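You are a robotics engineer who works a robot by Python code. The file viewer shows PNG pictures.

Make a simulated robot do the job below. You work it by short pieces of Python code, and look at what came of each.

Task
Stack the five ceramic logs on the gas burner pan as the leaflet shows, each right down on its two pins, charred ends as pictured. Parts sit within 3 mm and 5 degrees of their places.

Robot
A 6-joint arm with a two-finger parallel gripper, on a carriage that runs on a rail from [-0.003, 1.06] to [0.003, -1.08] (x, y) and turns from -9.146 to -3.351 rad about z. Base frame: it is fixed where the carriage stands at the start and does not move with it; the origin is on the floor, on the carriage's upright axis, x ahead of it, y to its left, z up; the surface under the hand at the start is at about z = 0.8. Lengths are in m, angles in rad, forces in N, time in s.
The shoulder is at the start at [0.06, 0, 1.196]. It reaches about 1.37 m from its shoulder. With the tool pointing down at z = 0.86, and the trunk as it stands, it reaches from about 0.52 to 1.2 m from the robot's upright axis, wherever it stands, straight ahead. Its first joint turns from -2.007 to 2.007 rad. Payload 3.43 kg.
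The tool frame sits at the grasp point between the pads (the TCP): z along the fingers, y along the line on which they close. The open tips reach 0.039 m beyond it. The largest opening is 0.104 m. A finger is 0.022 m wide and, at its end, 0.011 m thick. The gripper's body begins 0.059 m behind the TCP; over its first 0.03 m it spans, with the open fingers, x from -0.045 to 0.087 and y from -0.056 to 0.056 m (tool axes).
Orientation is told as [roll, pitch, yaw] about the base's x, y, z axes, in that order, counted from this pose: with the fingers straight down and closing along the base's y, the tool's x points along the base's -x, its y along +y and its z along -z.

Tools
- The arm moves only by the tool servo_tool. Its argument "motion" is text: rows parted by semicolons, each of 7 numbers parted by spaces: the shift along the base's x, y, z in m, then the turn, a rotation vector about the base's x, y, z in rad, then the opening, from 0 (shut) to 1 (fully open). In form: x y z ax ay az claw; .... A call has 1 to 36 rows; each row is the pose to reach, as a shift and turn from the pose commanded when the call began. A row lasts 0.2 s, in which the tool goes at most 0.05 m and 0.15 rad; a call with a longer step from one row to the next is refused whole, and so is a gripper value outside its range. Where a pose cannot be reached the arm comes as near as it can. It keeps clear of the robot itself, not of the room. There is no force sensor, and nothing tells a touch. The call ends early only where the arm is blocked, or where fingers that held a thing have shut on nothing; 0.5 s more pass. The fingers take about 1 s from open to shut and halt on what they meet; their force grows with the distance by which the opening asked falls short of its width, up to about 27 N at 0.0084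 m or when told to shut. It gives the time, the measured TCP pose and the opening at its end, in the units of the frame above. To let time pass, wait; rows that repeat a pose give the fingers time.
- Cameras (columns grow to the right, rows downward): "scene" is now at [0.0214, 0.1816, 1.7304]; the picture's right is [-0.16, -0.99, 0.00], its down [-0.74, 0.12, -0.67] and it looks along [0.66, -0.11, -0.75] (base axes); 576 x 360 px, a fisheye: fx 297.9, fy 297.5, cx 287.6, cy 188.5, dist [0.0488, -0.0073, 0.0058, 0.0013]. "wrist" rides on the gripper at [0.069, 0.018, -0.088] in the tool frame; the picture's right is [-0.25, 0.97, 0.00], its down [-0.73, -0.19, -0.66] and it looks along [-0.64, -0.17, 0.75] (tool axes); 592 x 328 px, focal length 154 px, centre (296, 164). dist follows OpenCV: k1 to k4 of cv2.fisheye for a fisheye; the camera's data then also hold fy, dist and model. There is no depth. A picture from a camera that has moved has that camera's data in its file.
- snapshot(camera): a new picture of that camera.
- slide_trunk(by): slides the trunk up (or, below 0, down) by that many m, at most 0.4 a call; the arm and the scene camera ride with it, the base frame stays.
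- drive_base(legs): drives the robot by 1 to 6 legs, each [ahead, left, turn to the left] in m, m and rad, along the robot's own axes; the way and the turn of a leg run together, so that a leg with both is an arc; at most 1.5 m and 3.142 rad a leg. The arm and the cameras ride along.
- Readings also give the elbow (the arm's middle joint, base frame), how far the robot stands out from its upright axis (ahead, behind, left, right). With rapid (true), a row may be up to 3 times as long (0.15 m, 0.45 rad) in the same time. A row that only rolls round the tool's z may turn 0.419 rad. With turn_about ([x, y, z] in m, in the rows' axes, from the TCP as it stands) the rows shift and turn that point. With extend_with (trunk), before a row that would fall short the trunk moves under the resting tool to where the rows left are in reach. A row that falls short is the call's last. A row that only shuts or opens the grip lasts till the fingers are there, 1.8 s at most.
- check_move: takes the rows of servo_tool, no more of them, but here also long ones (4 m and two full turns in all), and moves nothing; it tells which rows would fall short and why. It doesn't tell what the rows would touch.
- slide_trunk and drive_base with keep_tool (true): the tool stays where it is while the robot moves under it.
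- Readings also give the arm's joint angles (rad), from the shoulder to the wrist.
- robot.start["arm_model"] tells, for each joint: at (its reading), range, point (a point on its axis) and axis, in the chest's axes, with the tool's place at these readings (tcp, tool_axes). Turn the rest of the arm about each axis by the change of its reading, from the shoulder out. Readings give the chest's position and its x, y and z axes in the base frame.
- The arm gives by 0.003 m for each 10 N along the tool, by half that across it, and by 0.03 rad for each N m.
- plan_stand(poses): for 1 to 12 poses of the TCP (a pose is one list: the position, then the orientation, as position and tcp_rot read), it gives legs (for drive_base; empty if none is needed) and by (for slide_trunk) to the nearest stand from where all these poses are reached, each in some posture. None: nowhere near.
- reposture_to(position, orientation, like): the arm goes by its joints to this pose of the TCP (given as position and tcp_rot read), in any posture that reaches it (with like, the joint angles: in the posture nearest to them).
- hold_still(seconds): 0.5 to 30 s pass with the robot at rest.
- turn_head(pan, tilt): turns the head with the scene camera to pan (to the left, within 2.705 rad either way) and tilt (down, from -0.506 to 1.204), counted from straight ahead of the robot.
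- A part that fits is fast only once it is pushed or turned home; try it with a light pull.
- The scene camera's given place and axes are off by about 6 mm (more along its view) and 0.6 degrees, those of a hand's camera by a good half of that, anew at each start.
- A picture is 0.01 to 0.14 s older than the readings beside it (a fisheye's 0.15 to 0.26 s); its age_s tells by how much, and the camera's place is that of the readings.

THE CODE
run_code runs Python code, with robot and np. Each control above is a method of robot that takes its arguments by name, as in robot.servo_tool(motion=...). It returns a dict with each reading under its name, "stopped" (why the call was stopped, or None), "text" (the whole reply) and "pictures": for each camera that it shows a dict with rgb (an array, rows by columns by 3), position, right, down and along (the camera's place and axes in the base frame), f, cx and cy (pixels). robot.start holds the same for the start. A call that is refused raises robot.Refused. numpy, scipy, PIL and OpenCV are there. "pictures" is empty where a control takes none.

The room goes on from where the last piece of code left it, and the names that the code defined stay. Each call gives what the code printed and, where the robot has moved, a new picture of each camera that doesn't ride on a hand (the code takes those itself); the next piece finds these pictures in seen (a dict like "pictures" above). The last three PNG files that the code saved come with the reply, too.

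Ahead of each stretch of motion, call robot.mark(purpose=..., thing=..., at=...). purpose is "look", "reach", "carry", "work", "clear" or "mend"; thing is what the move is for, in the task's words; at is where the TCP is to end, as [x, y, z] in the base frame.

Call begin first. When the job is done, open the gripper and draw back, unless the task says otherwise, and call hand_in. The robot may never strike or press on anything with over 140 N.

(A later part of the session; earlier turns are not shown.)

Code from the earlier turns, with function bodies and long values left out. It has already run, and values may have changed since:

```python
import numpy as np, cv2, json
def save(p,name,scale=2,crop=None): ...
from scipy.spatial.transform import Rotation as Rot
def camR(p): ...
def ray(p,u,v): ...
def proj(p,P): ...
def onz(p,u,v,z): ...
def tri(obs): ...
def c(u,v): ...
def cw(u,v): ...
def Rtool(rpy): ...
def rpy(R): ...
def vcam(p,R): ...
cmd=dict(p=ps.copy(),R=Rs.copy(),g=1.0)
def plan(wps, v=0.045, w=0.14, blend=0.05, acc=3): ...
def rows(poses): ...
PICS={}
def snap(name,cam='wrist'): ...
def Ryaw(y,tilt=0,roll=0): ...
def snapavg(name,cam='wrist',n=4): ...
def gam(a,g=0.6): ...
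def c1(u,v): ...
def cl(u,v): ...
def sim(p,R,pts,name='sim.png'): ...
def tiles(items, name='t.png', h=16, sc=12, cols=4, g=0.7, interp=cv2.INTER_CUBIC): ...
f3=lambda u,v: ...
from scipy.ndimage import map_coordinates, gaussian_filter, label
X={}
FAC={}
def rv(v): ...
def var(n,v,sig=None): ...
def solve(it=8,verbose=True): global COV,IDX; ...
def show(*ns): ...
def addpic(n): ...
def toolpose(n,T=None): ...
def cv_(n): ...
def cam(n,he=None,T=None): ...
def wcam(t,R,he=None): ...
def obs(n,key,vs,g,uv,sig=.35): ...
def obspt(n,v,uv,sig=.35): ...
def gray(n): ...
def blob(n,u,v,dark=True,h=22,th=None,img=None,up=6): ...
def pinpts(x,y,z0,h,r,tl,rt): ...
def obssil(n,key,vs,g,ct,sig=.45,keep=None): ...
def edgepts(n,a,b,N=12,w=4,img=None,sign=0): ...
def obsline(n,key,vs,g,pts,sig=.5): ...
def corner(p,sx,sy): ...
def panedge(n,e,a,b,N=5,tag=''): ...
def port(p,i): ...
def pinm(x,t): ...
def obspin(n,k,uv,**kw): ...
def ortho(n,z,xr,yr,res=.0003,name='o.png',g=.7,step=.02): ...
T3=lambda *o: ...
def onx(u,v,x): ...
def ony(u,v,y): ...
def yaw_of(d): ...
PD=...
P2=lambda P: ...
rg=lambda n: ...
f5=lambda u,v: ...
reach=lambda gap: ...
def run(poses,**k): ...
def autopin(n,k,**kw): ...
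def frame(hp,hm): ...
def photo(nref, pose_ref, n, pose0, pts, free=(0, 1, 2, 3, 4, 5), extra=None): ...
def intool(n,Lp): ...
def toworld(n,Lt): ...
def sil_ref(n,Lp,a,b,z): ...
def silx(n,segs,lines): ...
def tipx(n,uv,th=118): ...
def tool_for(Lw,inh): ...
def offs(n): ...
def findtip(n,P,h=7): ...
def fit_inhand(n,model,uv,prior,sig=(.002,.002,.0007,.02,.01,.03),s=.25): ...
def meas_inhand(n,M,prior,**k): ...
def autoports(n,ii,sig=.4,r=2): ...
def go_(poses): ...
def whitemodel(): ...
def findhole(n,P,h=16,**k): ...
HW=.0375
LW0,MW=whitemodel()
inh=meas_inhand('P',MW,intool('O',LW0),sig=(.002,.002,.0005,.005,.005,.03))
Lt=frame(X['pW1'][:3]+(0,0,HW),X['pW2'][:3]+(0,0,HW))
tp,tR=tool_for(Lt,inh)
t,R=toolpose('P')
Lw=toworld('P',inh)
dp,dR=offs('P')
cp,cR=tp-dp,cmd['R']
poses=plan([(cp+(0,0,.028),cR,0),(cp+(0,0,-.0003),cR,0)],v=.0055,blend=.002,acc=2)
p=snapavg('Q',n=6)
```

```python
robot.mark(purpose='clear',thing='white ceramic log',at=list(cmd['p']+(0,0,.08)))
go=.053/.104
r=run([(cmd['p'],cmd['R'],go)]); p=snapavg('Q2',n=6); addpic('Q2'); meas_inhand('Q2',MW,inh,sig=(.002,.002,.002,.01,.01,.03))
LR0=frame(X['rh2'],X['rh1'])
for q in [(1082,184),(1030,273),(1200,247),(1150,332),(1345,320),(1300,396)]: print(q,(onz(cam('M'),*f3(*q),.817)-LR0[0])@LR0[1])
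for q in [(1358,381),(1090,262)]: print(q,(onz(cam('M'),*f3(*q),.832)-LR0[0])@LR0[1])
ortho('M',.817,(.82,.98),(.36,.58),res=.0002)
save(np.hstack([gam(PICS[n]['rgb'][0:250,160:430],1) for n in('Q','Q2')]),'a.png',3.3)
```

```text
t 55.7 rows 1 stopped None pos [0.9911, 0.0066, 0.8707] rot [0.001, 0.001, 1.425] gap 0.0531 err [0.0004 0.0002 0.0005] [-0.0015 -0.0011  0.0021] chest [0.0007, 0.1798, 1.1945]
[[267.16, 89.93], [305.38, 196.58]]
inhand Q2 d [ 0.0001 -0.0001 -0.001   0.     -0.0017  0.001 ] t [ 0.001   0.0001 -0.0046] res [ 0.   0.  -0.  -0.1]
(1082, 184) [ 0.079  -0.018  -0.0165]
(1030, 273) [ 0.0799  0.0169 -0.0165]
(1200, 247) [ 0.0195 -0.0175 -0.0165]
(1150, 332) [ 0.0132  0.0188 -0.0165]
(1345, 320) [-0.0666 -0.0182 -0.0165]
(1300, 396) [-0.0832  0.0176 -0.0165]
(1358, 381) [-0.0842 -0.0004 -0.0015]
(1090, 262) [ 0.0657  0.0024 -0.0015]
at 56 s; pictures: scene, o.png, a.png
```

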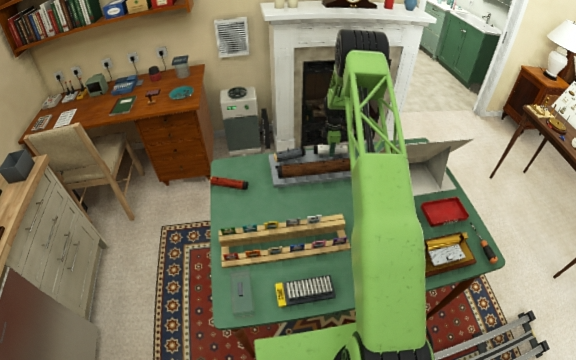

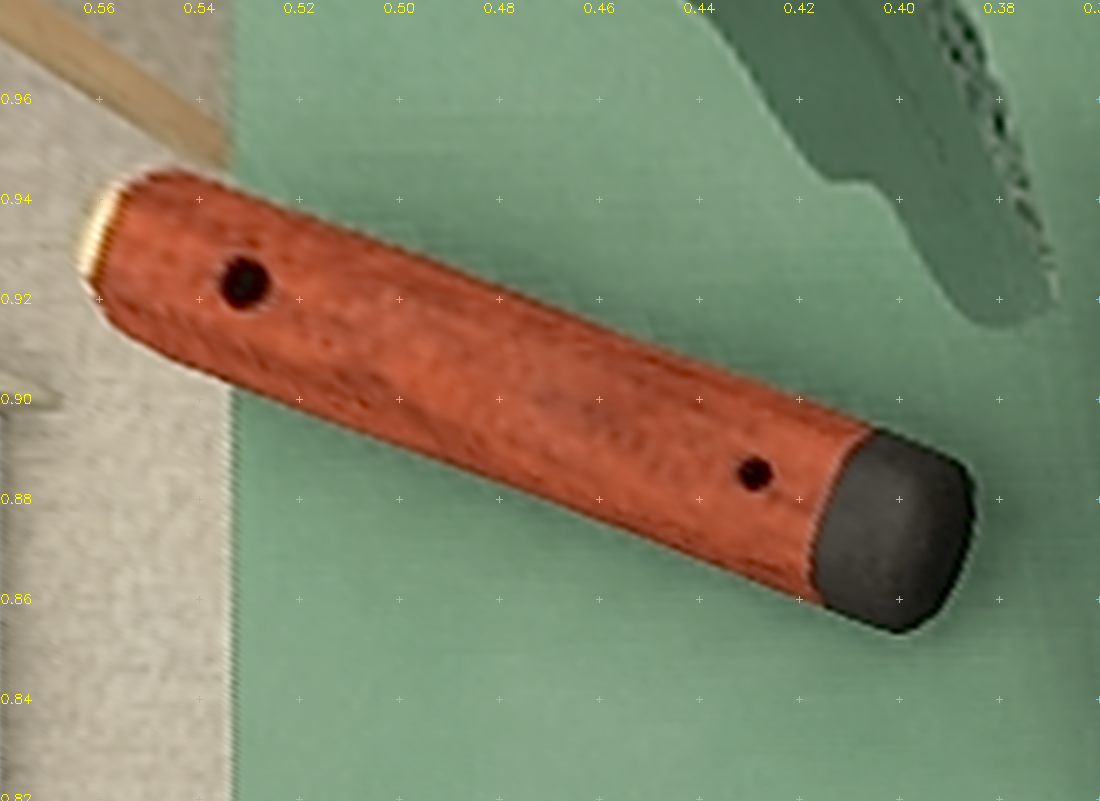

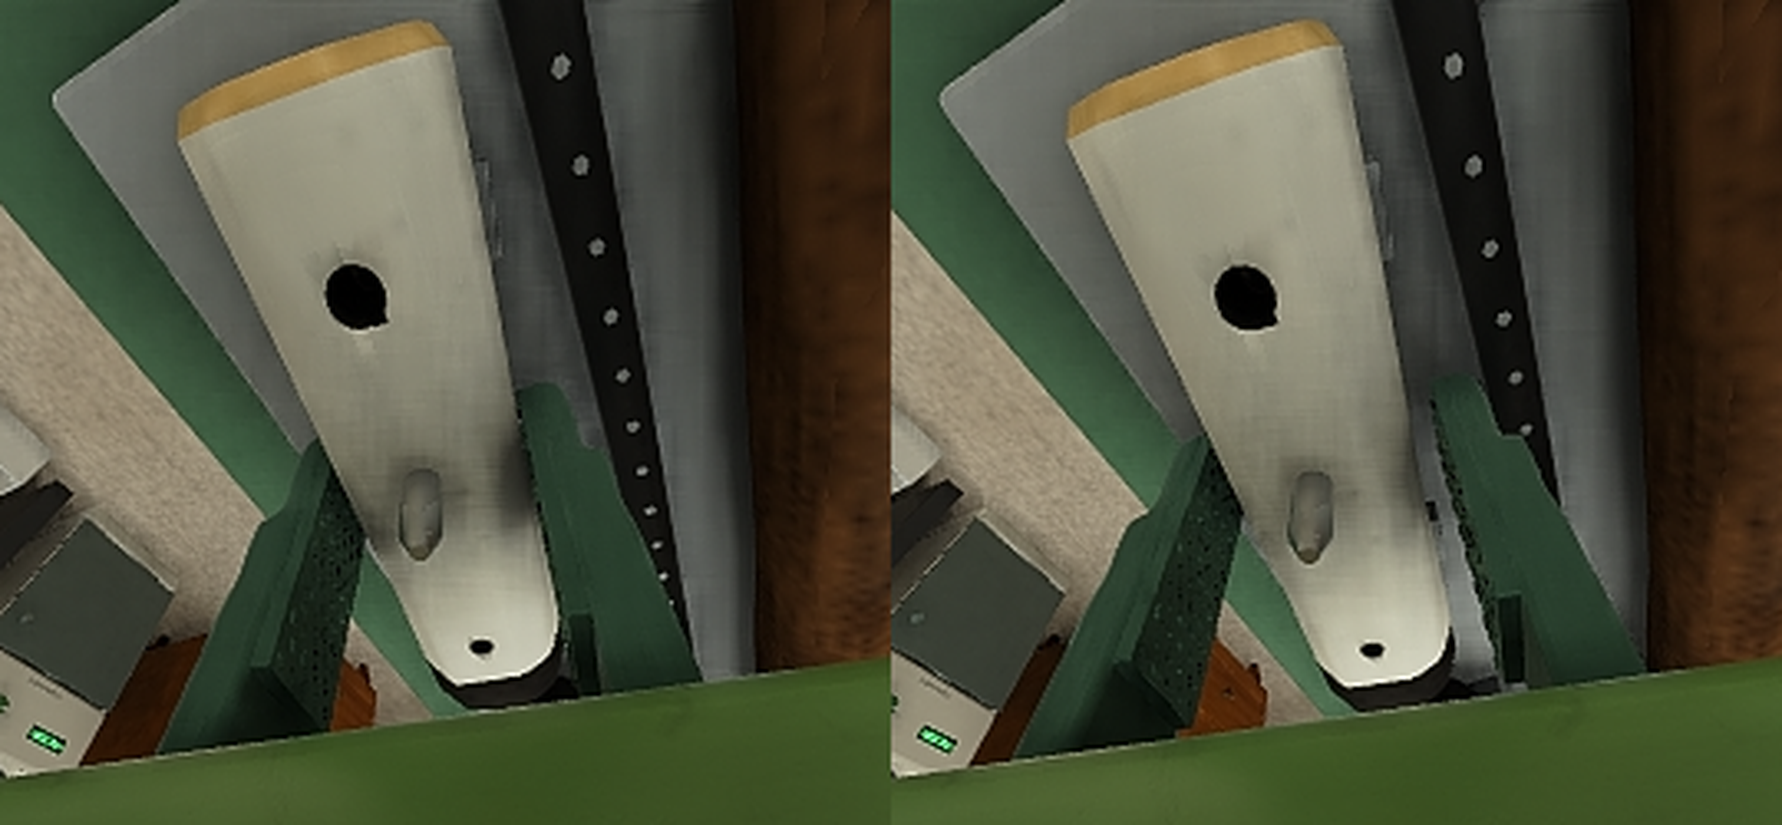

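```python
gc=(X['rh1']+X['rh2'])/2; gy=yaw_of(X['rh2']-X['rh1']); Rg=Ryaw(gy); print(gc,gy)
tp=gc+Rg@[-.002,0,0]; tp[2]=.8335; cp=tp.copy()
robot.mark(purpose='reach',thing='red ceramic log',at=list(tp))
poses=plan([(cmd['p']+(0,0,.085),cmd['R'],go),(cp+(0,0,.105),Rg,go),(cp,Rg,go)],v=.038,blend=.045,acc=4)
for p,R,g in poses: print(p,rpy(R)[2].round(2))
r=go_(poses); p=snapavg('R',n=6); addpic('R')
red=lambda n:PICS[n]['rgb'][...,0].astype(float)
def findhole(n,P,h=16,**k): return blob(n,*proj(cam(n),P)[0],h=h,img=red(n),**k)[0]
d=[onz(cam('R'),*findhole('R',X[k]),X[k][2])-X[k] for k in('rh2','rh1')]; print(d,intool('R',LR0)[0])
save(gam(p['rgb'],.7),'w.png',3)
assert np.linalg.norm(np.array(r['position'])-tp)<.004 and np.linalg.norm(d[0])<.003
r=run([(cmd['p'],cmd['R'],0.0)]); p=snapavg('R2',n=6); addpic('R2')
save(np.hstack([gam(PICS[n]['rgb'][0:250,160:430],.8) for n in('R','R2')]),'w.png',3.3)
```

```text
[0.8981 0.468  0.8335] 1.2120797963733176
[0.9907 0.0064 0.8794] 1.42
[0.9907 0.0064 0.8978] 1.42
[0.9905 0.0073 0.9244] 1.42
[0.9879 0.0206 0.9473] 1.42
[0.9822 0.0494 0.9537] 1.4
[0.975  0.0855 0.9524] 1.39
[0.9679 0.1216 0.9511] 1.37
[0.9607 0.1577 0.9498] 1.35
[0.9535 0.1938 0.9485] 1.34
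[0.9464 0.2299 0.9471] 1.32
[0.9392 0.266  0.9458] 1.3
[0.9321 0.3021 0.9445] 1.29
[0.9249 0.3382 0.9432] 1.27
[0.9178 0.3743 0.9419] 1.26
[0.9106 0.4104 0.9406] 1.24
[0.9039 0.444  0.937 ] 1.22
[0.8999 0.4643 0.92  ] 1.21
[0.8988 0.4699 0.8887] 1.21
[0.8988 0.4699 0.8611] 1.21
[0.8988 0.4699 0.8427] 1.21
[0.8988 0.4699 0.8335] 1.21
t 60.3 rows 21 stopped None pos [0.899, 0.4694, 0.8332] rot [0.0, -0.001, 1.211] gap 0.0531 err [ 0.0002 -0.0005 -0.0003] [ 0.0009 -0.0004 -0.0011] chest [0.0008, 0.1798, 1.1945]
[array([-0.    ,  0.0005,  0.    ]), array([-0.0002,  0.0001,  0.    ])] [ 0.0019 -0.0002 -0.0001]
t 61.0 rows 1 stopped None pos [0.8988, 0.4694, 0.8331] rot [0.0, -0.001, 1.211] gap 0.0374 err [-0.     -0.0005 -0.0004] [ 0.0009 -0.0004 -0.0011] chest [0.0008, 0.1798, 1.1945]
at 61 s; pictures: scene, w.png
```

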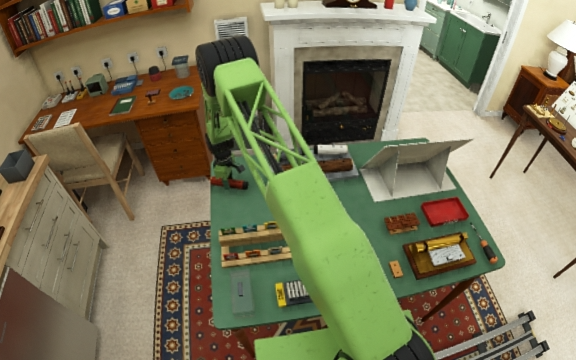

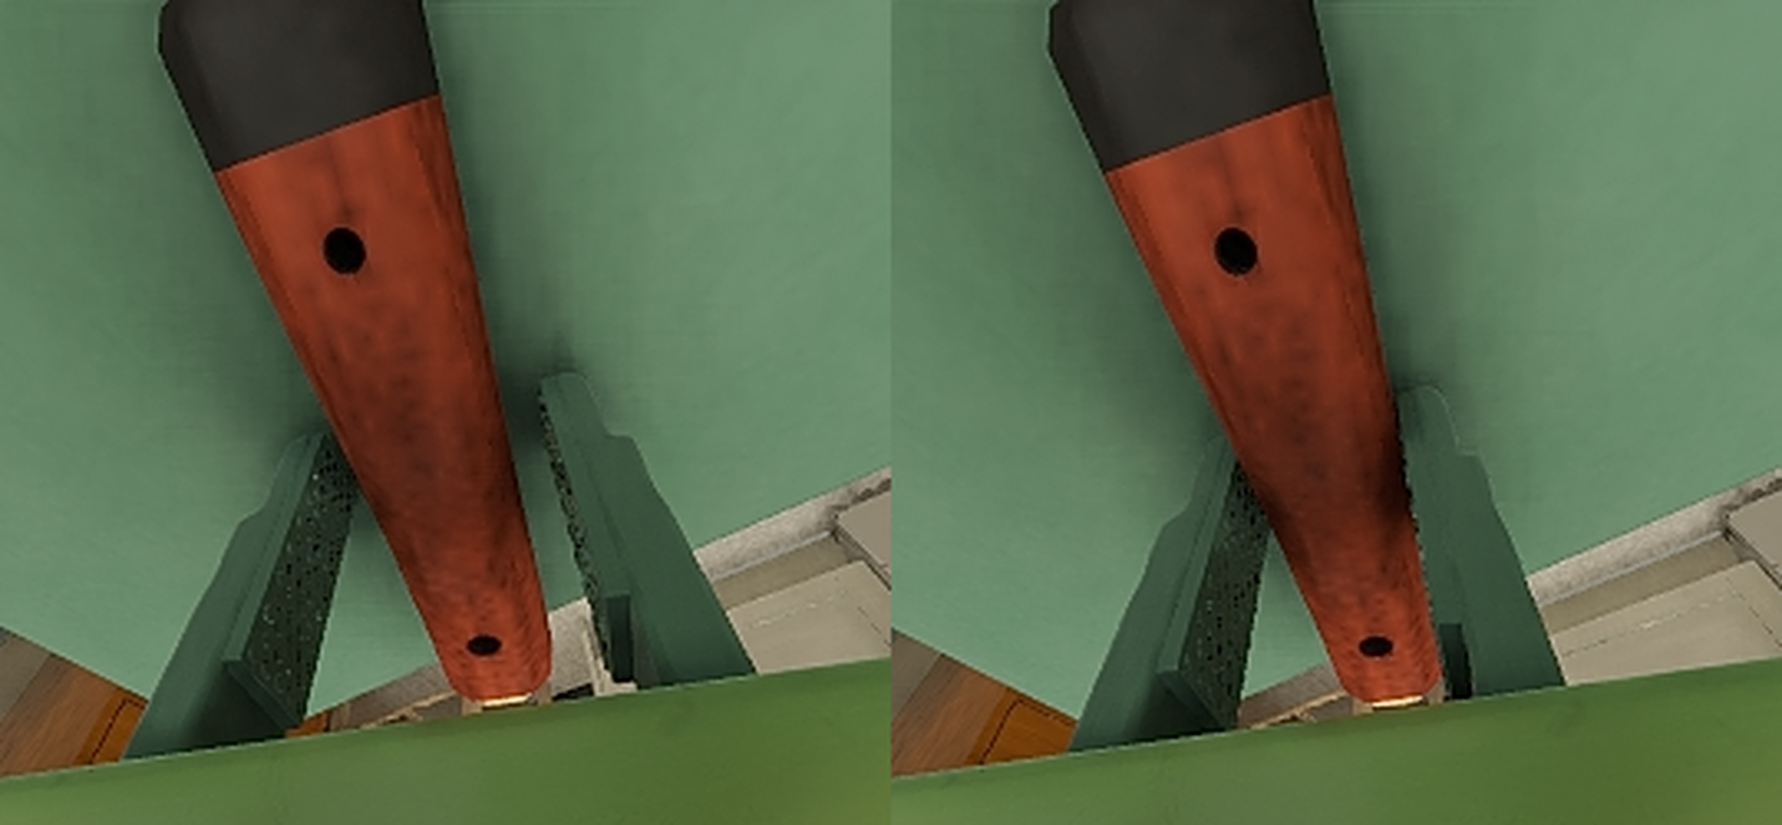

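```python
for k in('rh1','rh2'): obspt('R',k,findhole('R',X[k]),.3)
autoports('Q',range(0,9),r=2.5); autoports('Q2',range(0,6),r=2.5)
for n in('Q','Q2'):
    panedge(n,'far',f3(536,105),f3(740,395),5); panedge(n,'ym',f3(540,74),f3(625,10),3); obspt(n,'Bm',blob(n,*f3(1447,122),h=24)[0],.4)
obspt('Q','Btm',f3(1396,581),.6)
solve(); show('he','rh1','rh2','Bm','Bp','Btp','Btm','Gt')
def model2(a,b):
    L=frame(X[a],X[b]); return L,(np.array([X[a],X[b]])-L[0])@L[1]
LR0,MR=model2('rh2','rh1'); print(MR,np.linalg.norm(X['Btp']-X['Gt']))
SG=(.002,.002,.0005,.005,.005,.03)
inh=meas_inhand('R2',MR,intool('R',LR0),sig=SG)
tab=X['gh1'][2]-(X['G1'][2]-X['pG1'][2]); HR=X['rh1'][2]-tab; ZT=(X['G1'][2]+X['Bp'][2])/2; print(tab,HR,ZT)
atz=lambda P,z:np.array([P[0],P[1],z])
Lt=frame(atz(X['Btp'],ZT+HR),atz(X['Gt'],ZT+HR)); tp,tR=tool_for(Lt,inh); print(tp,rpy(tR))
robot.mark(purpose='carry',thing='red ceramic log',at=list(tp))
cp=tp.copy()
poses=plan([(cmd['p']+(0,-.005,.115),Ryaw(1.15),0),(cp+(0,0.005,.058),Ryaw(.3),0),(cp+(0,0,.029),tR,0)],v=.032,blend=.05)
for p,R,g in poses: print(p,rpy(R)[2].round(2))
r=go_(poses); p=snapavg('S',n=6); addpic('S'); save(gam(p['rgb'],.7),'w.png',3)
```

```text
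ports Q 8 [[-1.6, -1.2], [-1.9, 1.2], [-2.1, 0.0], [-1.8, -0.7], [-1.8, -0.7], [-1.5, -0.9], [-1.4, -1.0], [-1.4, -1.0], [-1.2, -1.1]]
ports Q2 4 [[0.6, -2.5], [0.4, -1.6], [-0.4, 0.8], [0.1, 0.1], [0.1, 0.3], [0.3, 0.5]]
cost 402.2 dof 988
  BAD pt_s1_pW2 [0.  3.2]
  BAD pt_s1_pG1 [0.4 3.3]
he [-0.0038  0.0018  0.0007  0.0023 -0.0015  0.0019 -0.0019  0.    ] +- [0.21 0.14 1.13 0.62 0.94 0.65 1.18 1.  ]
rh1 [0.9158 0.5153 0.8333] +- [0.44 0.72 1.27]
rh2 [0.8806 0.4213 0.8333] +- [0.25 0.29 1.22]
Bm [ 0.8915 -0.0211  0.8753] +- [0.84 0.43 1.55]
Bp [0.8925 0.2195 0.8749] +- [0.25 0.26 1.15]
Btp [0.8925 0.1741 0.8943] +- [0.37 0.27 1.16]
Btm [0.8914 0.0642 0.8942] +- [0.34 0.47 1.16]
Gt [0.9889 0.1991 0.8944] +- [0.39 0.51 1.22]
[[ 0.0502 -0.     -0.    ]
 [-0.0502 -0.     -0.    ]] 0.09959363462701205
[[264.04, 75.79], [306.5, 195.46]]
inhand R2 d [-0.0001  0.0001 -0.0002 -0.     -0.001  -0.0014] t [ 0.0013  0.0002 -0.0001] res [ 0.   0.1 -0.  -0.2]
0.8009919288402644 0.032333473690722925 0.8748831126525283
[0.9421 0.1868 0.9071] [0.0017 0.0007 0.2517]
[0.8988 0.4694 0.8435] 1.21
[0.8988 0.4686 0.8636] 1.2
[0.8988 0.4672 0.8937] 1.18
[0.8993 0.4629 0.9208] 1.16
[0.9012 0.4502 0.9395] 1.13
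[0.9045 0.4289 0.9496] 1.04
[0.909  0.4002 0.9524] 0.95
[0.9137 0.3705 0.9542] 0.86
[0.9184 0.3409 0.9561] 0.76
[0.9231 0.3112 0.9579] 0.67
[0.9278 0.2815 0.9597] 0.58
[0.9325 0.2518 0.9615] 0.49
[0.9372 0.2221 0.9633] 0.39
[0.9414 0.1952 0.9616] 0.3
[0.9421 0.1885 0.946 ] 0.27
[0.9421 0.1868 0.9361] 0.25
t 64.6 rows 16 stopped None pos [0.9431, 0.1861, 0.9352] rot [0.003, 0.001, 0.252] gap 0.0374 err [ 0.001  -0.0007 -0.0009] [0.0012 0.0006 0.0003] chest [0.001, 0.1798, 1.1945]
at 65 s; pictures: scene, w.png
```

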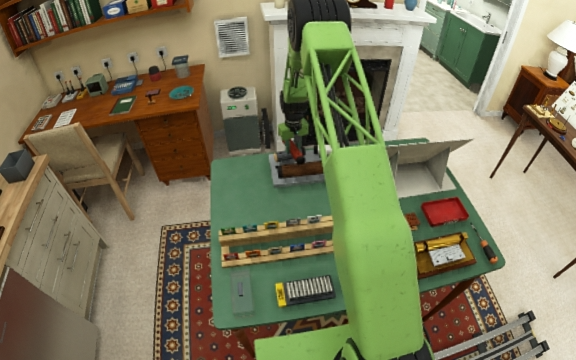

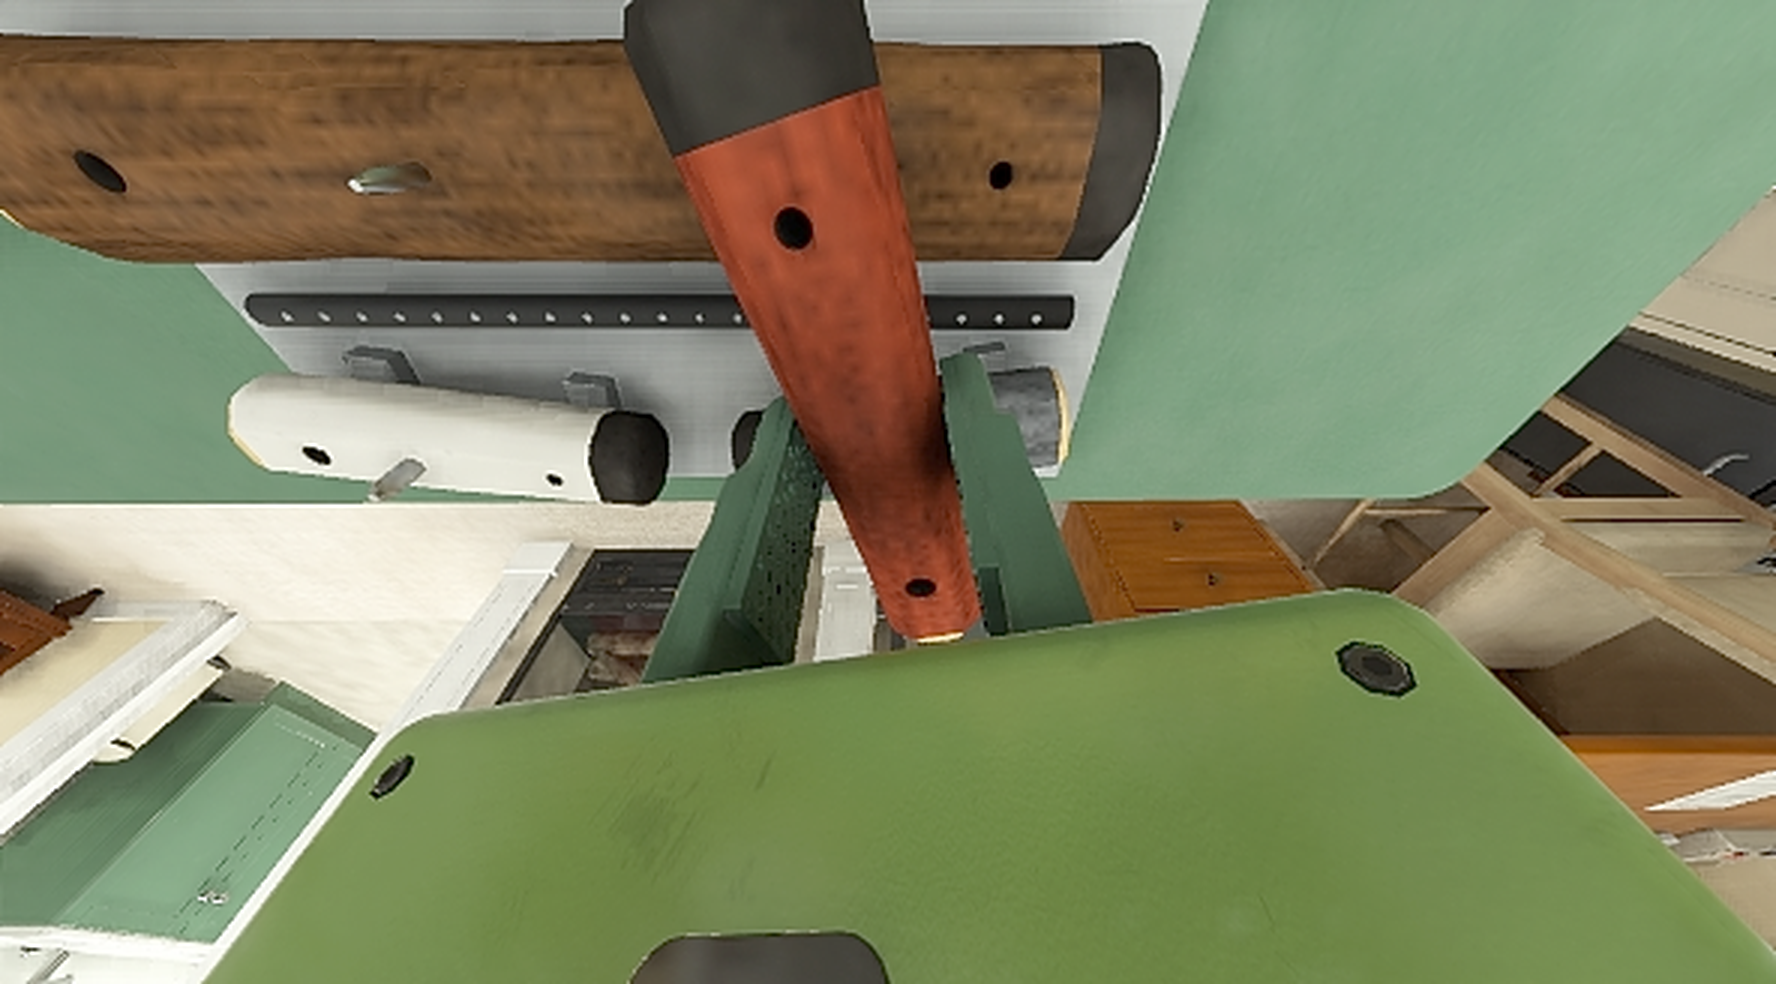

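```python
def nearports(n,ii,sig=.4):
    ii=np.array(ii); pp=proj(cam(n),port(X['port'],ii)); G=gaussian_filter(gray(n),.5); uv=[]
    for q in pp:
        u,v=np.round(q).astype(int); mx=G[max(v-2,0):v+3,u-2:u+3].max(); uv.append(blob(n,*q,dark=False,h=7,th=(mx+35)/2)[0])
    uv=np.array(uv); d=uv-pp; ok=np.linalg.norm(d-np.median(d,0),axis=1)<1.0; print('ports',n,ok.sum(),np.round(d,1).tolist())
    obs(n,'ports',['port'],lambda p,i=ii[ok]:port(p,i),uv[ok],sig)
for n,ii in [('L',range(13,17)),('L2',range(13,17)),('P',range(0,9)),('Q',range(0,9)),('Q2',range(0,6))]: nearports(n,ii)
autoports('S',[*range(0,12),18,19,20],r=1.8); panedge('S','yp',f3(1208,10),f3(1085,385),6)
obspt('S','Bp',findhole('S',X['Bp']),.3); obspt('S','Bm',findhole('S',X['Bm']),.3); obspt('S','Btm',blob('S',*f3(354,186),dark=False,h=6,th=160)[0],.4)
for k,v in dict(W1=[.984,-.039,.875],W2=[.9974,.05,.875],Wt=[.989,-.005,.8945]).items(): var(k,v,[.01]*3)
for n in('S','Q2'):
    for k in('W1','W2'): obspt(n,k,findhole(n,X[k],h=16 if n=='Q2' and k=='W1' else 7),.3)
obspt('S','Wt',f3(373,497),.7); obspt('Q2','Wt',(160+(1309-891)/3.3-.5,556/3.3-.5),.5)
solve(); show('he','TS','Bm','Bp','Btp','Btm','Gt','G1','W1','W2','Wt','pW1','pW2')
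LR0,MR=model2('rh2','rh1'); inh=meas_inhand('S',MR,intool('R',LR0),sig=SG); ZT=(X['G1'][2]+X['Bp'][2])/2
Lt=frame(atz(X['Btp'],ZT+HR),atz(X['Gt'],ZT+HR)); tp,tR=tool_for(Lt,inh); print(tp,rpy(tR))
t,R=toolpose('S'); print(t,rpy(R)); Lw=toworld('S',inh)
for i,k in ((0,'Btp'),(1,'Gt')): print(Lw[0]+Lw[1]@(MR[i]-(0,0,HR))-X[k][:3])
```

```text
ports L 4 [[-0.4, 0.5], [-0.2, 0.3], [-0.3, 0.2], [-0.2, 0.2]]
ports L2 4 [[-0.6, 0.6], [-0.4, 0.3], [-0.5, 0.3], [-0.4, 0.3]]
ports P 9 [[-0.1, 0.6], [-0.1, 0.4], [-0.1, 0.3], [-0.1, 0.2], [-0.1, 0.0], [-0.1, 0.0], [-0.1, -0.1], [-0.1, -0.1], [0.0, -0.2]]
ports Q 9 [[-0.1, 0.7], [-0.1, 0.5], [-0.2, 0.2], [-0.2, 0.2], [-0.2, 0.1], [-0.2, -0.0], [-0.1, -0.0], [-0.0, 0.0], [-0.2, -0.1]]
ports Q2 6 [[0.0, 0.5], [0.1, 0.4], [0.1, 0.4], [0.0, 0.3], [0.0, 0.1], [0.1, 0.2]]
ports S 15 [[-0.8, -1.0], [-0.7, -1.0], [-0.6, -1.0], [-0.6, -1.0], [-0.6, -1.0], [-0.6, -1.0], [-0.5, -1.0], [-0.6, -1.0], [-0.5, -0.9], [-0.6, -0.9], [-0.6, -0.9], [-0.8, -0.9], [-0.9, -0.6], [-0.9, -0.7], [-1.1, -0.6]]
Traceback (most recent call last):
  File "code46", line 15, in <module>
    solve(); show('he','TS','Bm','Bp','Btp','Btm','Gt','G1','W1','W2','Wt','pW1','pW2')
    ~~~~~^^
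  File "code11", line 17, in solve
    a=[X[v] for v in vs]; r=np.ravel(f(*a)); J=[]; ix=[]
                                     ~^^^^
  File "code11", line 61, in <lambda>
    uv=np.array(uv,float); FAC[f'pt_{n}_{key}']=(cv_(n)+vs,lambda he,T,*a:(proj(cam(n,he,T),g(*a))-uv)/sig)
                                                                           ~~~~~~~~~~~~~~~~~~~~~~~^~~
ValueError: operands could not be broadcast together with shapes (6,2) (11,2)
at 65 s; pictures: none, as the robot has not moved
```

```python
obs('D','ports',['port'],lambda p:port(p,np.arange(15,4,-1)),[f3(*q) for q in PD],.6)
solve(); show('he','TS','Bm','Bp','Btp','Btm','Gt','G1','W1','W2','Wt','pW1','pW2')
LR0,MR=model2('rh2','rh1'); inh=meas_inhand('S',MR,intool('R',LR0),sig=SG); ZT=(X['G1'][2]+X['Bp'][2])/2
Lt=frame(atz(X['Btp'],ZT+HR),atz(X['Gt'],ZT+HR)); tp,tR=tool_for(Lt,inh); print(tp,rpy(tR))
t,R=toolpose('S'); print(t,rpy(R)); Lw=toworld('S',inh)
for i,k in ((0,'Btp'),(1,'Gt')): print(Lw[0]+Lw[1]@(MR[i]-(0,0,HR))-X[k][:3])
```

```text
cost 405.8 dof 1054
  BAD pt_s1_pW2 [0.  3.2]
  BAD pt_s1_pG1 [0.4 3.3]
he [-0.0036  0.0018  0.0004  0.0022 -0.0016  0.0017 -0.0009  0.    ] +- [0.2  0.14 1.11 0.58 0.92 0.63 1.14 1.  ]
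TS [0.0006 0.0008 0.0008 0.0008 0.0002 0.001 ] +- [0.18 0.19 0.19 0.93 1.13 0.8 ]
Bm [ 0.8907 -0.0208  0.8746] +- [0.23 0.19 1.12]
Bp [0.8924 0.2195 0.8751] +- [0.19 0.2  1.12]
Btp [0.8924 0.174  0.8945] +- [0.37 0.27 1.14]
Btm [0.8914 0.0644 0.8945] +- [0.23 0.32 1.12]
Gt [0.9889 0.1991 0.8945] +- [0.39 0.51 1.2 ]
G1 [0.9957 0.1592 0.8748] +- [0.25 0.24 1.17]
W1 [ 0.9846 -0.0396  0.8747] +- [0.22 0.22 1.14]
W2 [0.9975 0.0496 0.875 ] +- [0.28 0.32 1.14]
Wt [ 0.9897 -0.004   0.8948] +- [0.34 0.42 1.19]
pW1 [ 0.9841 -0.0391  0.8374  0.0236  0.0036] +- [0.17 0.21 1.12 0.23 0.09]
pW2 [0.9975 0.0497 0.8374 0.0236 0.0023] +- [0.15 0.17 1.12 0.23 0.07]
[[264.05, 75.79], [306.35, 195.44]]
inhand S d [-0.0001  0.0001 -0.0002 -0.     -0.001  -0.0003] t [ 0.0013  0.0001 -0.0001] res [ 0.   0.1 -0.  -0.2]
[0.9419 0.1867 0.9072] [0.0017 0.0008 0.2537]
[0.9424 0.1863 0.9361] [0.0019 0.     0.2538]
[ 0.0001 -0.0005  0.0093]
[ 0.0009 -0.0003  0.0094]
at 65 s; pictures: none, as the robot has not moved
```

```python
dp,dR=offs('S'); cp,cR=tp-dp,cmd['R']; print(dp,cp-cmd['p'])
poses=plan([(cp+(0,0,.023),cR,0),(cp+(0,0,0),cR,0)],v=.005,blend=.002,acc=2)
r=go_(poses)
p=snapavg('T',n=6); save(gam(p['rgb'],.7),'w.png',3); addpic('T'); meas_inhand('T',MR,inh,sig=(.002,.002,.002,.005,.02,.03))
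show('th1','th2'); tc_=(X['th1']+X['th2'])/2; ty=yaw_of(X['th1']-X['th2']); print(tc_,ty,np.linalg.norm(X['Btm']-X['Wt']),yaw_of(X['Btm']-X['Wt']))
print(robot.plan_stand(poses=[[tc_[0],tc_[1],.832,0,0,ty],[tc_[0],tc_[1],.96,0,0,ty],[.94,.03,.9,0,0,-.6],[.94,.03,1.0,0,0,-.6]])['text'])
```

```text
[ 0.0003 -0.0005 -0.0001] [-0.0005  0.0004 -0.0289]
t 66.2 rows 7 stopped None pos [0.9423, 0.1886, 0.9074] rot [0.002, 0.001, 0.253] gap 0.0374 err [0.0007 0.0014 0.0002] [0.0002 0.0004 0.0013] chest [0.0008, 0.1798, 1.1945]
[[264.02, 75.79], [306.31, 195.46]]
inhand T d [ 0.     -0.     -0.0001 -0.     -0.0004  0.0002] t [ 0.0013  0.0001 -0.0002] res [ 0.  0.  0. -0.]
th1 [ 0.9671 -0.511   0.8326] +- [1.4  5.91 1.6 ]
th2 [ 0.9753 -0.395   0.8326] +- [0.65 1.99 1.56]
[ 0.9712 -0.453   0.8326] 1.499638574987074 0.11975457968047376 -0.6079074444676453
legs: [[0.0005, -0.3726, 0.0]]
by: 0.0
at 66 s; pictures: scene, w.png
```

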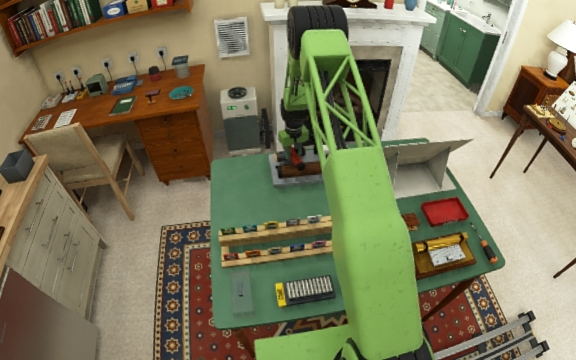

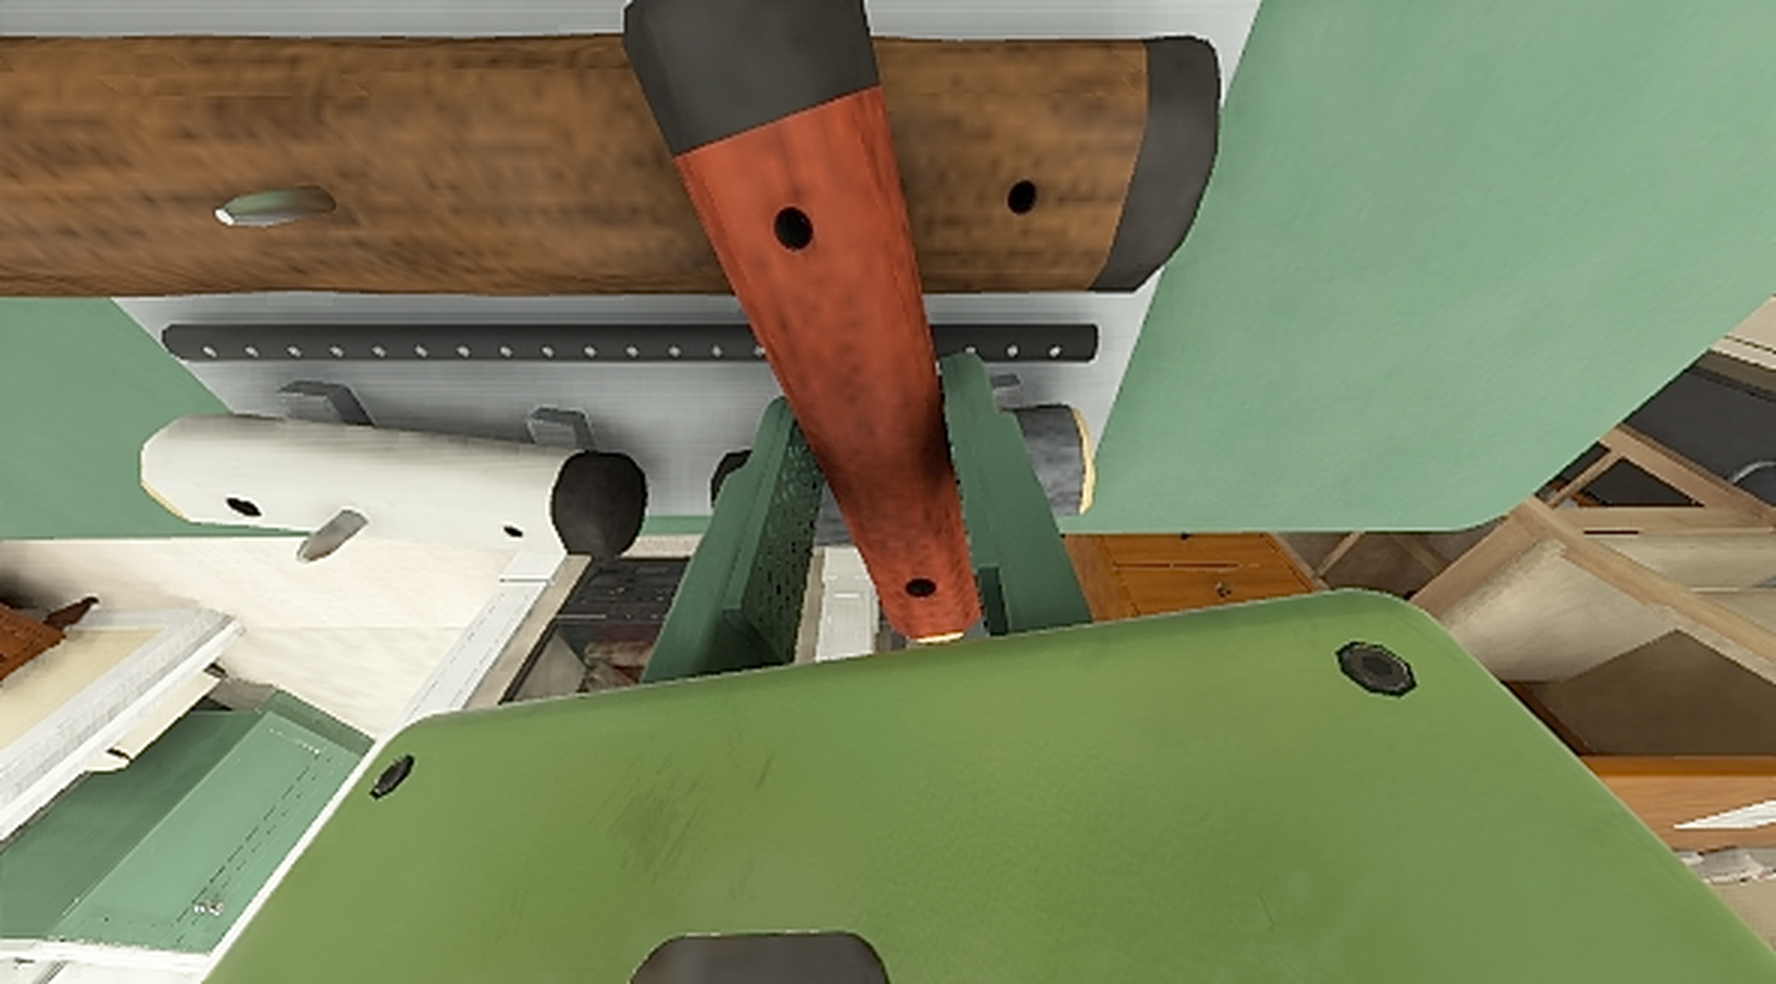

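```python
robot.mark(purpose='clear',thing='red ceramic log',at=[.955,.16,.98])
go=.052/.104
r=run([(cmd['p'],cmd['R'],go)]); p=snapavg('T2',n=6); addpic('T2'); meas_inhand('T2',MR,inh,sig=(.002,.002,.002,.01,.01,.03))
poses=plan([(cmd['p']+(0,0,.062),cmd['R'],go),((.955,.15,.98),Ryaw(.5),go)],v=.03,blend=.02)
r=go_(poses)
robot.mark(purpose='reach',thing='tan ceramic log',at=[tc_[0],tc_[1],.8335])
e0=np.array(r['position'])-cmd['p']; ch0=np.array(r['chest position'])
r=robot.drive_base(legs=[[0,-0.38,0]]); print(r['text']); last=r
cmd['p']=cmd['p']+np.array(r['chest position'])-ch0; print(cmd['p'])
assert not r['stopped'] and np.linalg.norm(cmd['p']-r['position'])<.005
poses=plan([((tc_[0],tc_[1],.915),Ryaw(ty),go)],v=.04)
r=go_(poses); p=snapavg('U',n=6); addpic('U'); save(gam(p['rgb'],.7),'w.png',3)
```

```text
t 67.0 rows 1 stopped None pos [0.942, 0.1887, 0.9072] rot [0.002, 0.001, 0.253] gap 0.0522 err [ 0.0004  0.0015 -0.    ] [0.0002 0.0004 0.0013] chest [0.0007, 0.1798, 1.1945]
[[263.81, 75.87], [306.27, 195.37]]
inhand T2 d [ 0.     -0.0001  0.      0.      0.0001 -0.0007] t [ 0.0013  0.     -0.0001] res [ 0. -0.  0.  0.]
t 68.7 rows 6 stopped None pos [0.9547, 0.1516, 0.9792] rot [-0.003, 0.002, 0.5] gap 0.0522 err [-0.0003  0.0016 -0.0008] [-0.0036  0.0003  0.    ] chest [0.0007, 0.1798, 1.1945]
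time_s: 71.4
position: [0.9551, -0.2236, 0.9792]
tcp_rot: [-0.004, 0.002, 0.5]
finger_gap: 0.0522
joint angles: [0.031, 0.972, 0.0, 1.566, -0.007, 0.604, -0.525]
elbow: [0.6582, -0.2152, 1.5436]
trunk travel left (down, up): [-0.811, 0.179]
robot x, y, heading: [0.0029, -0.1957, 0.0]
stands out: [1.015, 0.247, 1.486, 1.114]
chest position: [-0.0001, -0.1976, 1.1961]
chest axes: [[1.0, 0.0016, 0.0], [-0.0016, 1.0, 0.0], [0.0, 0.0, 1.0]]
head pan, tilt: [-0.159, 0.843]
[ 0.9542 -0.2274  0.9816]
t 73.8 rows 10 stopped None pos [0.9719, -0.4488, 0.9147] rot [-0.006, -0.001, 1.5] gap 0.0522 err [ 0.0007  0.0042 -0.0003] [ 0.0006 -0.0061  0.0004] chest [-0.0004, -0.1979, 1.1961]
at 74 s; pictures: scene, w.png
```

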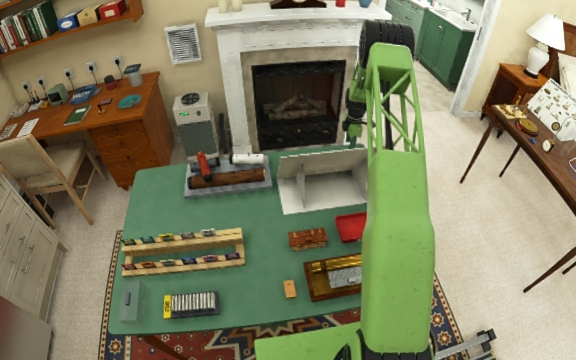

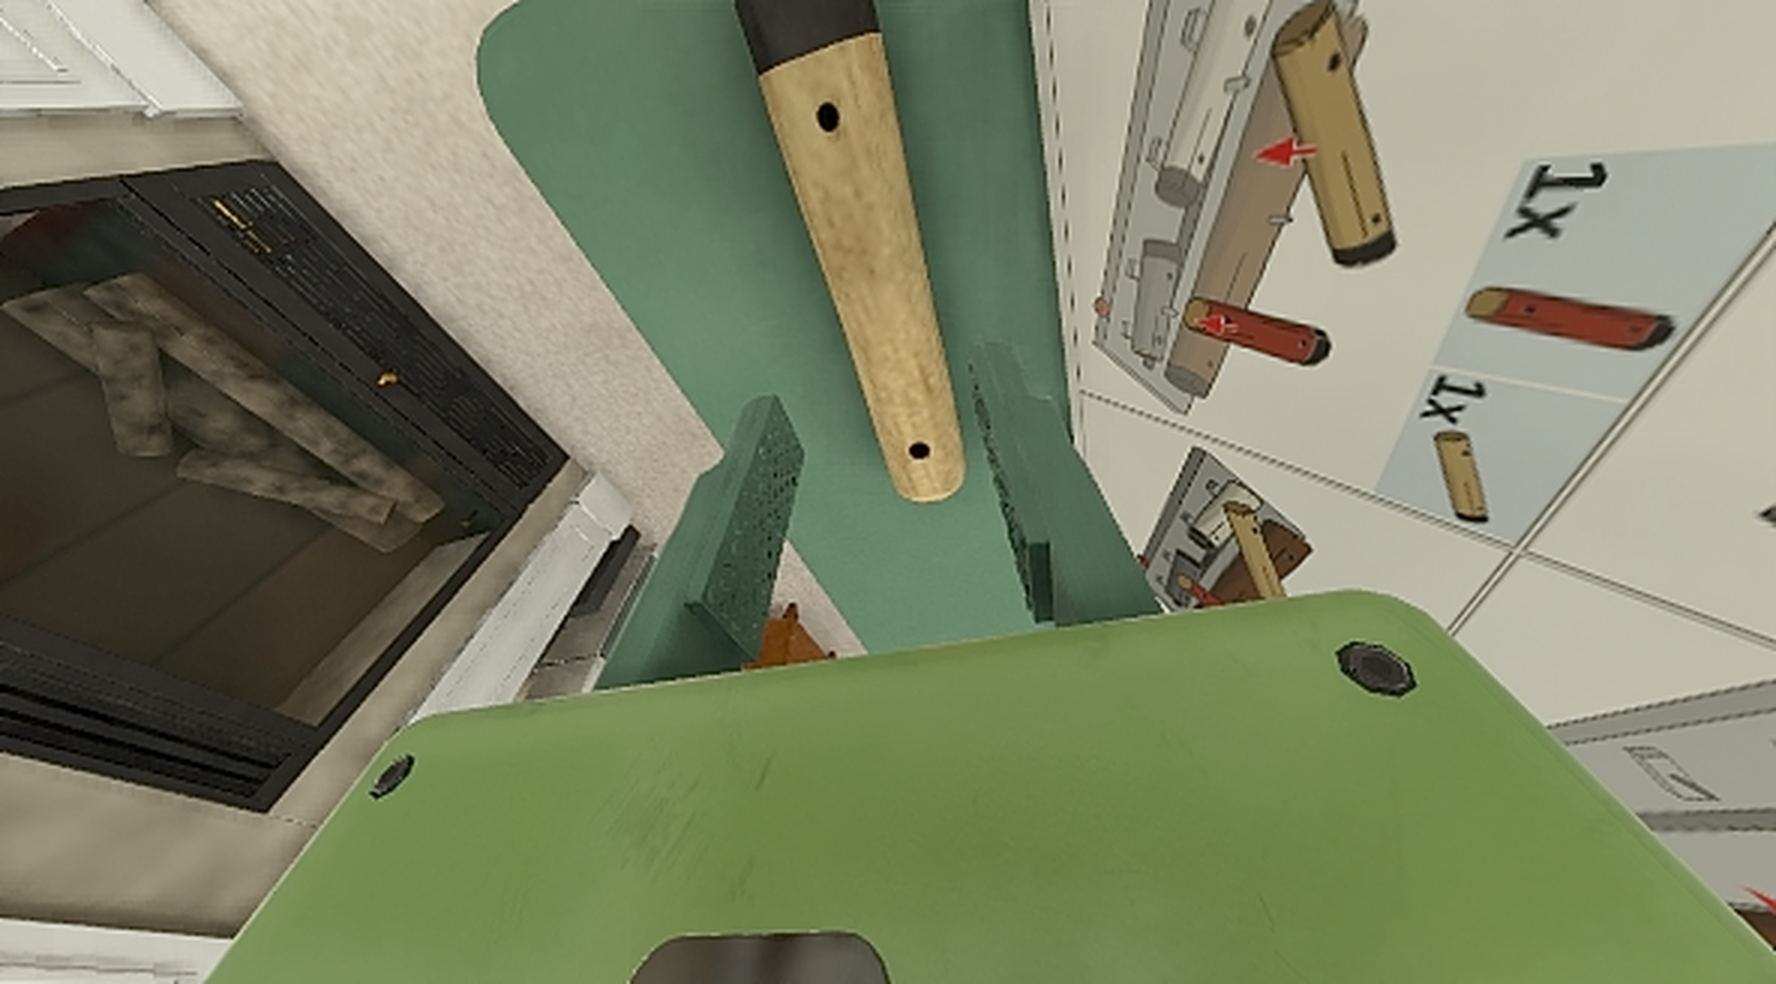

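```python
var('u1',onz(cam('U'),*f3(828,117),.8333),[.01,.01,.001]); var('u2',onz(cam('U'),*f3(919,450),.8333),[.01,.01,.001])
for k in('u1','u2'): obspt('U',k,findhole('U',X[k],h=10),.25)
FAC['levu']=(['u1','u2'],lambda a,b:np.array([a[2]-b[2]])/.0003)
solve(3,False); show('u1','u2','th1','th2'); print(np.linalg.norm(X['u1']-X['u2']))
LT0,MT=model2('u1','u2')
for q in [(800,205),(913,200),(880,480),(963,450)]: print(q,(onz(cam('U'),*f3(*q),.817)-LT0[0])@LT0[1])
print((onz(cam('U'),*f3(933,501),.832)-LT0[0])@LT0[1])
gc=LT0[0]; gy=yaw_of(X['u1']-X['u2']); Rg=Ryaw(gy); dp,dR=offs('U'); print(dp,Rot.from_matrix(dR).as_rotvec())
cmd['p']=cmd['p']+dp; cmd['R']=dR@cmd['R']
tp=gc+Rg@[-.002,0,0]; tp[2]=.8335; cp=tp.copy(); print(cp-cmd['p'])
assert abs(np.linalg.norm(X['u1']-X['u2'])-.12)<.003
poses=plan([(cp+(0,0,.045),Rg,go),(cp,Rg,go)],v=.018,blend=.02)
r=go_(poses); p=snapavg('V',n=6); addpic('V')
d=[onz(cam('V'),*findhole('V',X[k]),X[k][2])-X[k] for k in('u1','u2')]; print(d,intool('V',LT0)[0])
save(gam(p['rgb'],.7),'w.png',3)
assert np.linalg.norm(np.array(r['position'])-tp)<.004 and np.linalg.norm(d[0])<.003
r=run([(cmd['p'],cmd['R'],0.0)]); p=snapavg('V2',n=6); addpic('V2')
save(np.hstack([gam(PICS[n]['rgb'][0:250,160:430],.8) for n in('V','V2')]),'w.png',3.3)
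```

```text
u1 [ 0.9662 -0.5119  0.8333] +- [0.45 0.4  0.72]
u2 [ 0.9743 -0.3923  0.8333] +- [0.54 1.13 0.72]
th1 [ 0.9671 -0.511   0.8326] +- [1.4  5.91 1.6 ]
th2 [ 0.9753 -0.395   0.8326] +- [0.65 1.99 1.55]
0.11986625282661088
(800, 205) [ 0.0402  0.0192 -0.0163]
(913, 200) [ 0.0317 -0.0185 -0.0163]
(880, 480) [-0.0848  0.0256 -0.0163]
(963, 450) [-0.0767 -0.0188 -0.0163]
[-0.0925  0.0002 -0.0013]
[ 0.0008  0.0039 -0.0014] [-0.0004 -0.0059  0.001 ]
[-0.0016 -0.001  -0.0801]
t 75.6 rows 7 stopped None pos [0.9714, -0.451, 0.8332] rot [0.002, -0.002, 1.499] gap 0.0522 err [ 0.0011 -0.0009 -0.0003] [ 0.0021  0.0019 -0.0043] chest [-0.0003, -0.198, 1.1961]
[array([-0.0009, -0.0017,  0.    ]), array([-0.0011, -0.0024,  0.    ])] [-0.0005 -0.0008 -0.001 ]
t 76.3 rows 1 stopped None pos [0.9716, -0.4511, 0.833] rot [0.002, -0.002, 1.499] gap 0.037 err [ 0.0013 -0.001  -0.0005] [ 0.0021  0.0019 -0.0043] chest [-0.0001, -0.198, 1.1961]
at 76 s; pictures: scene, w.png
```

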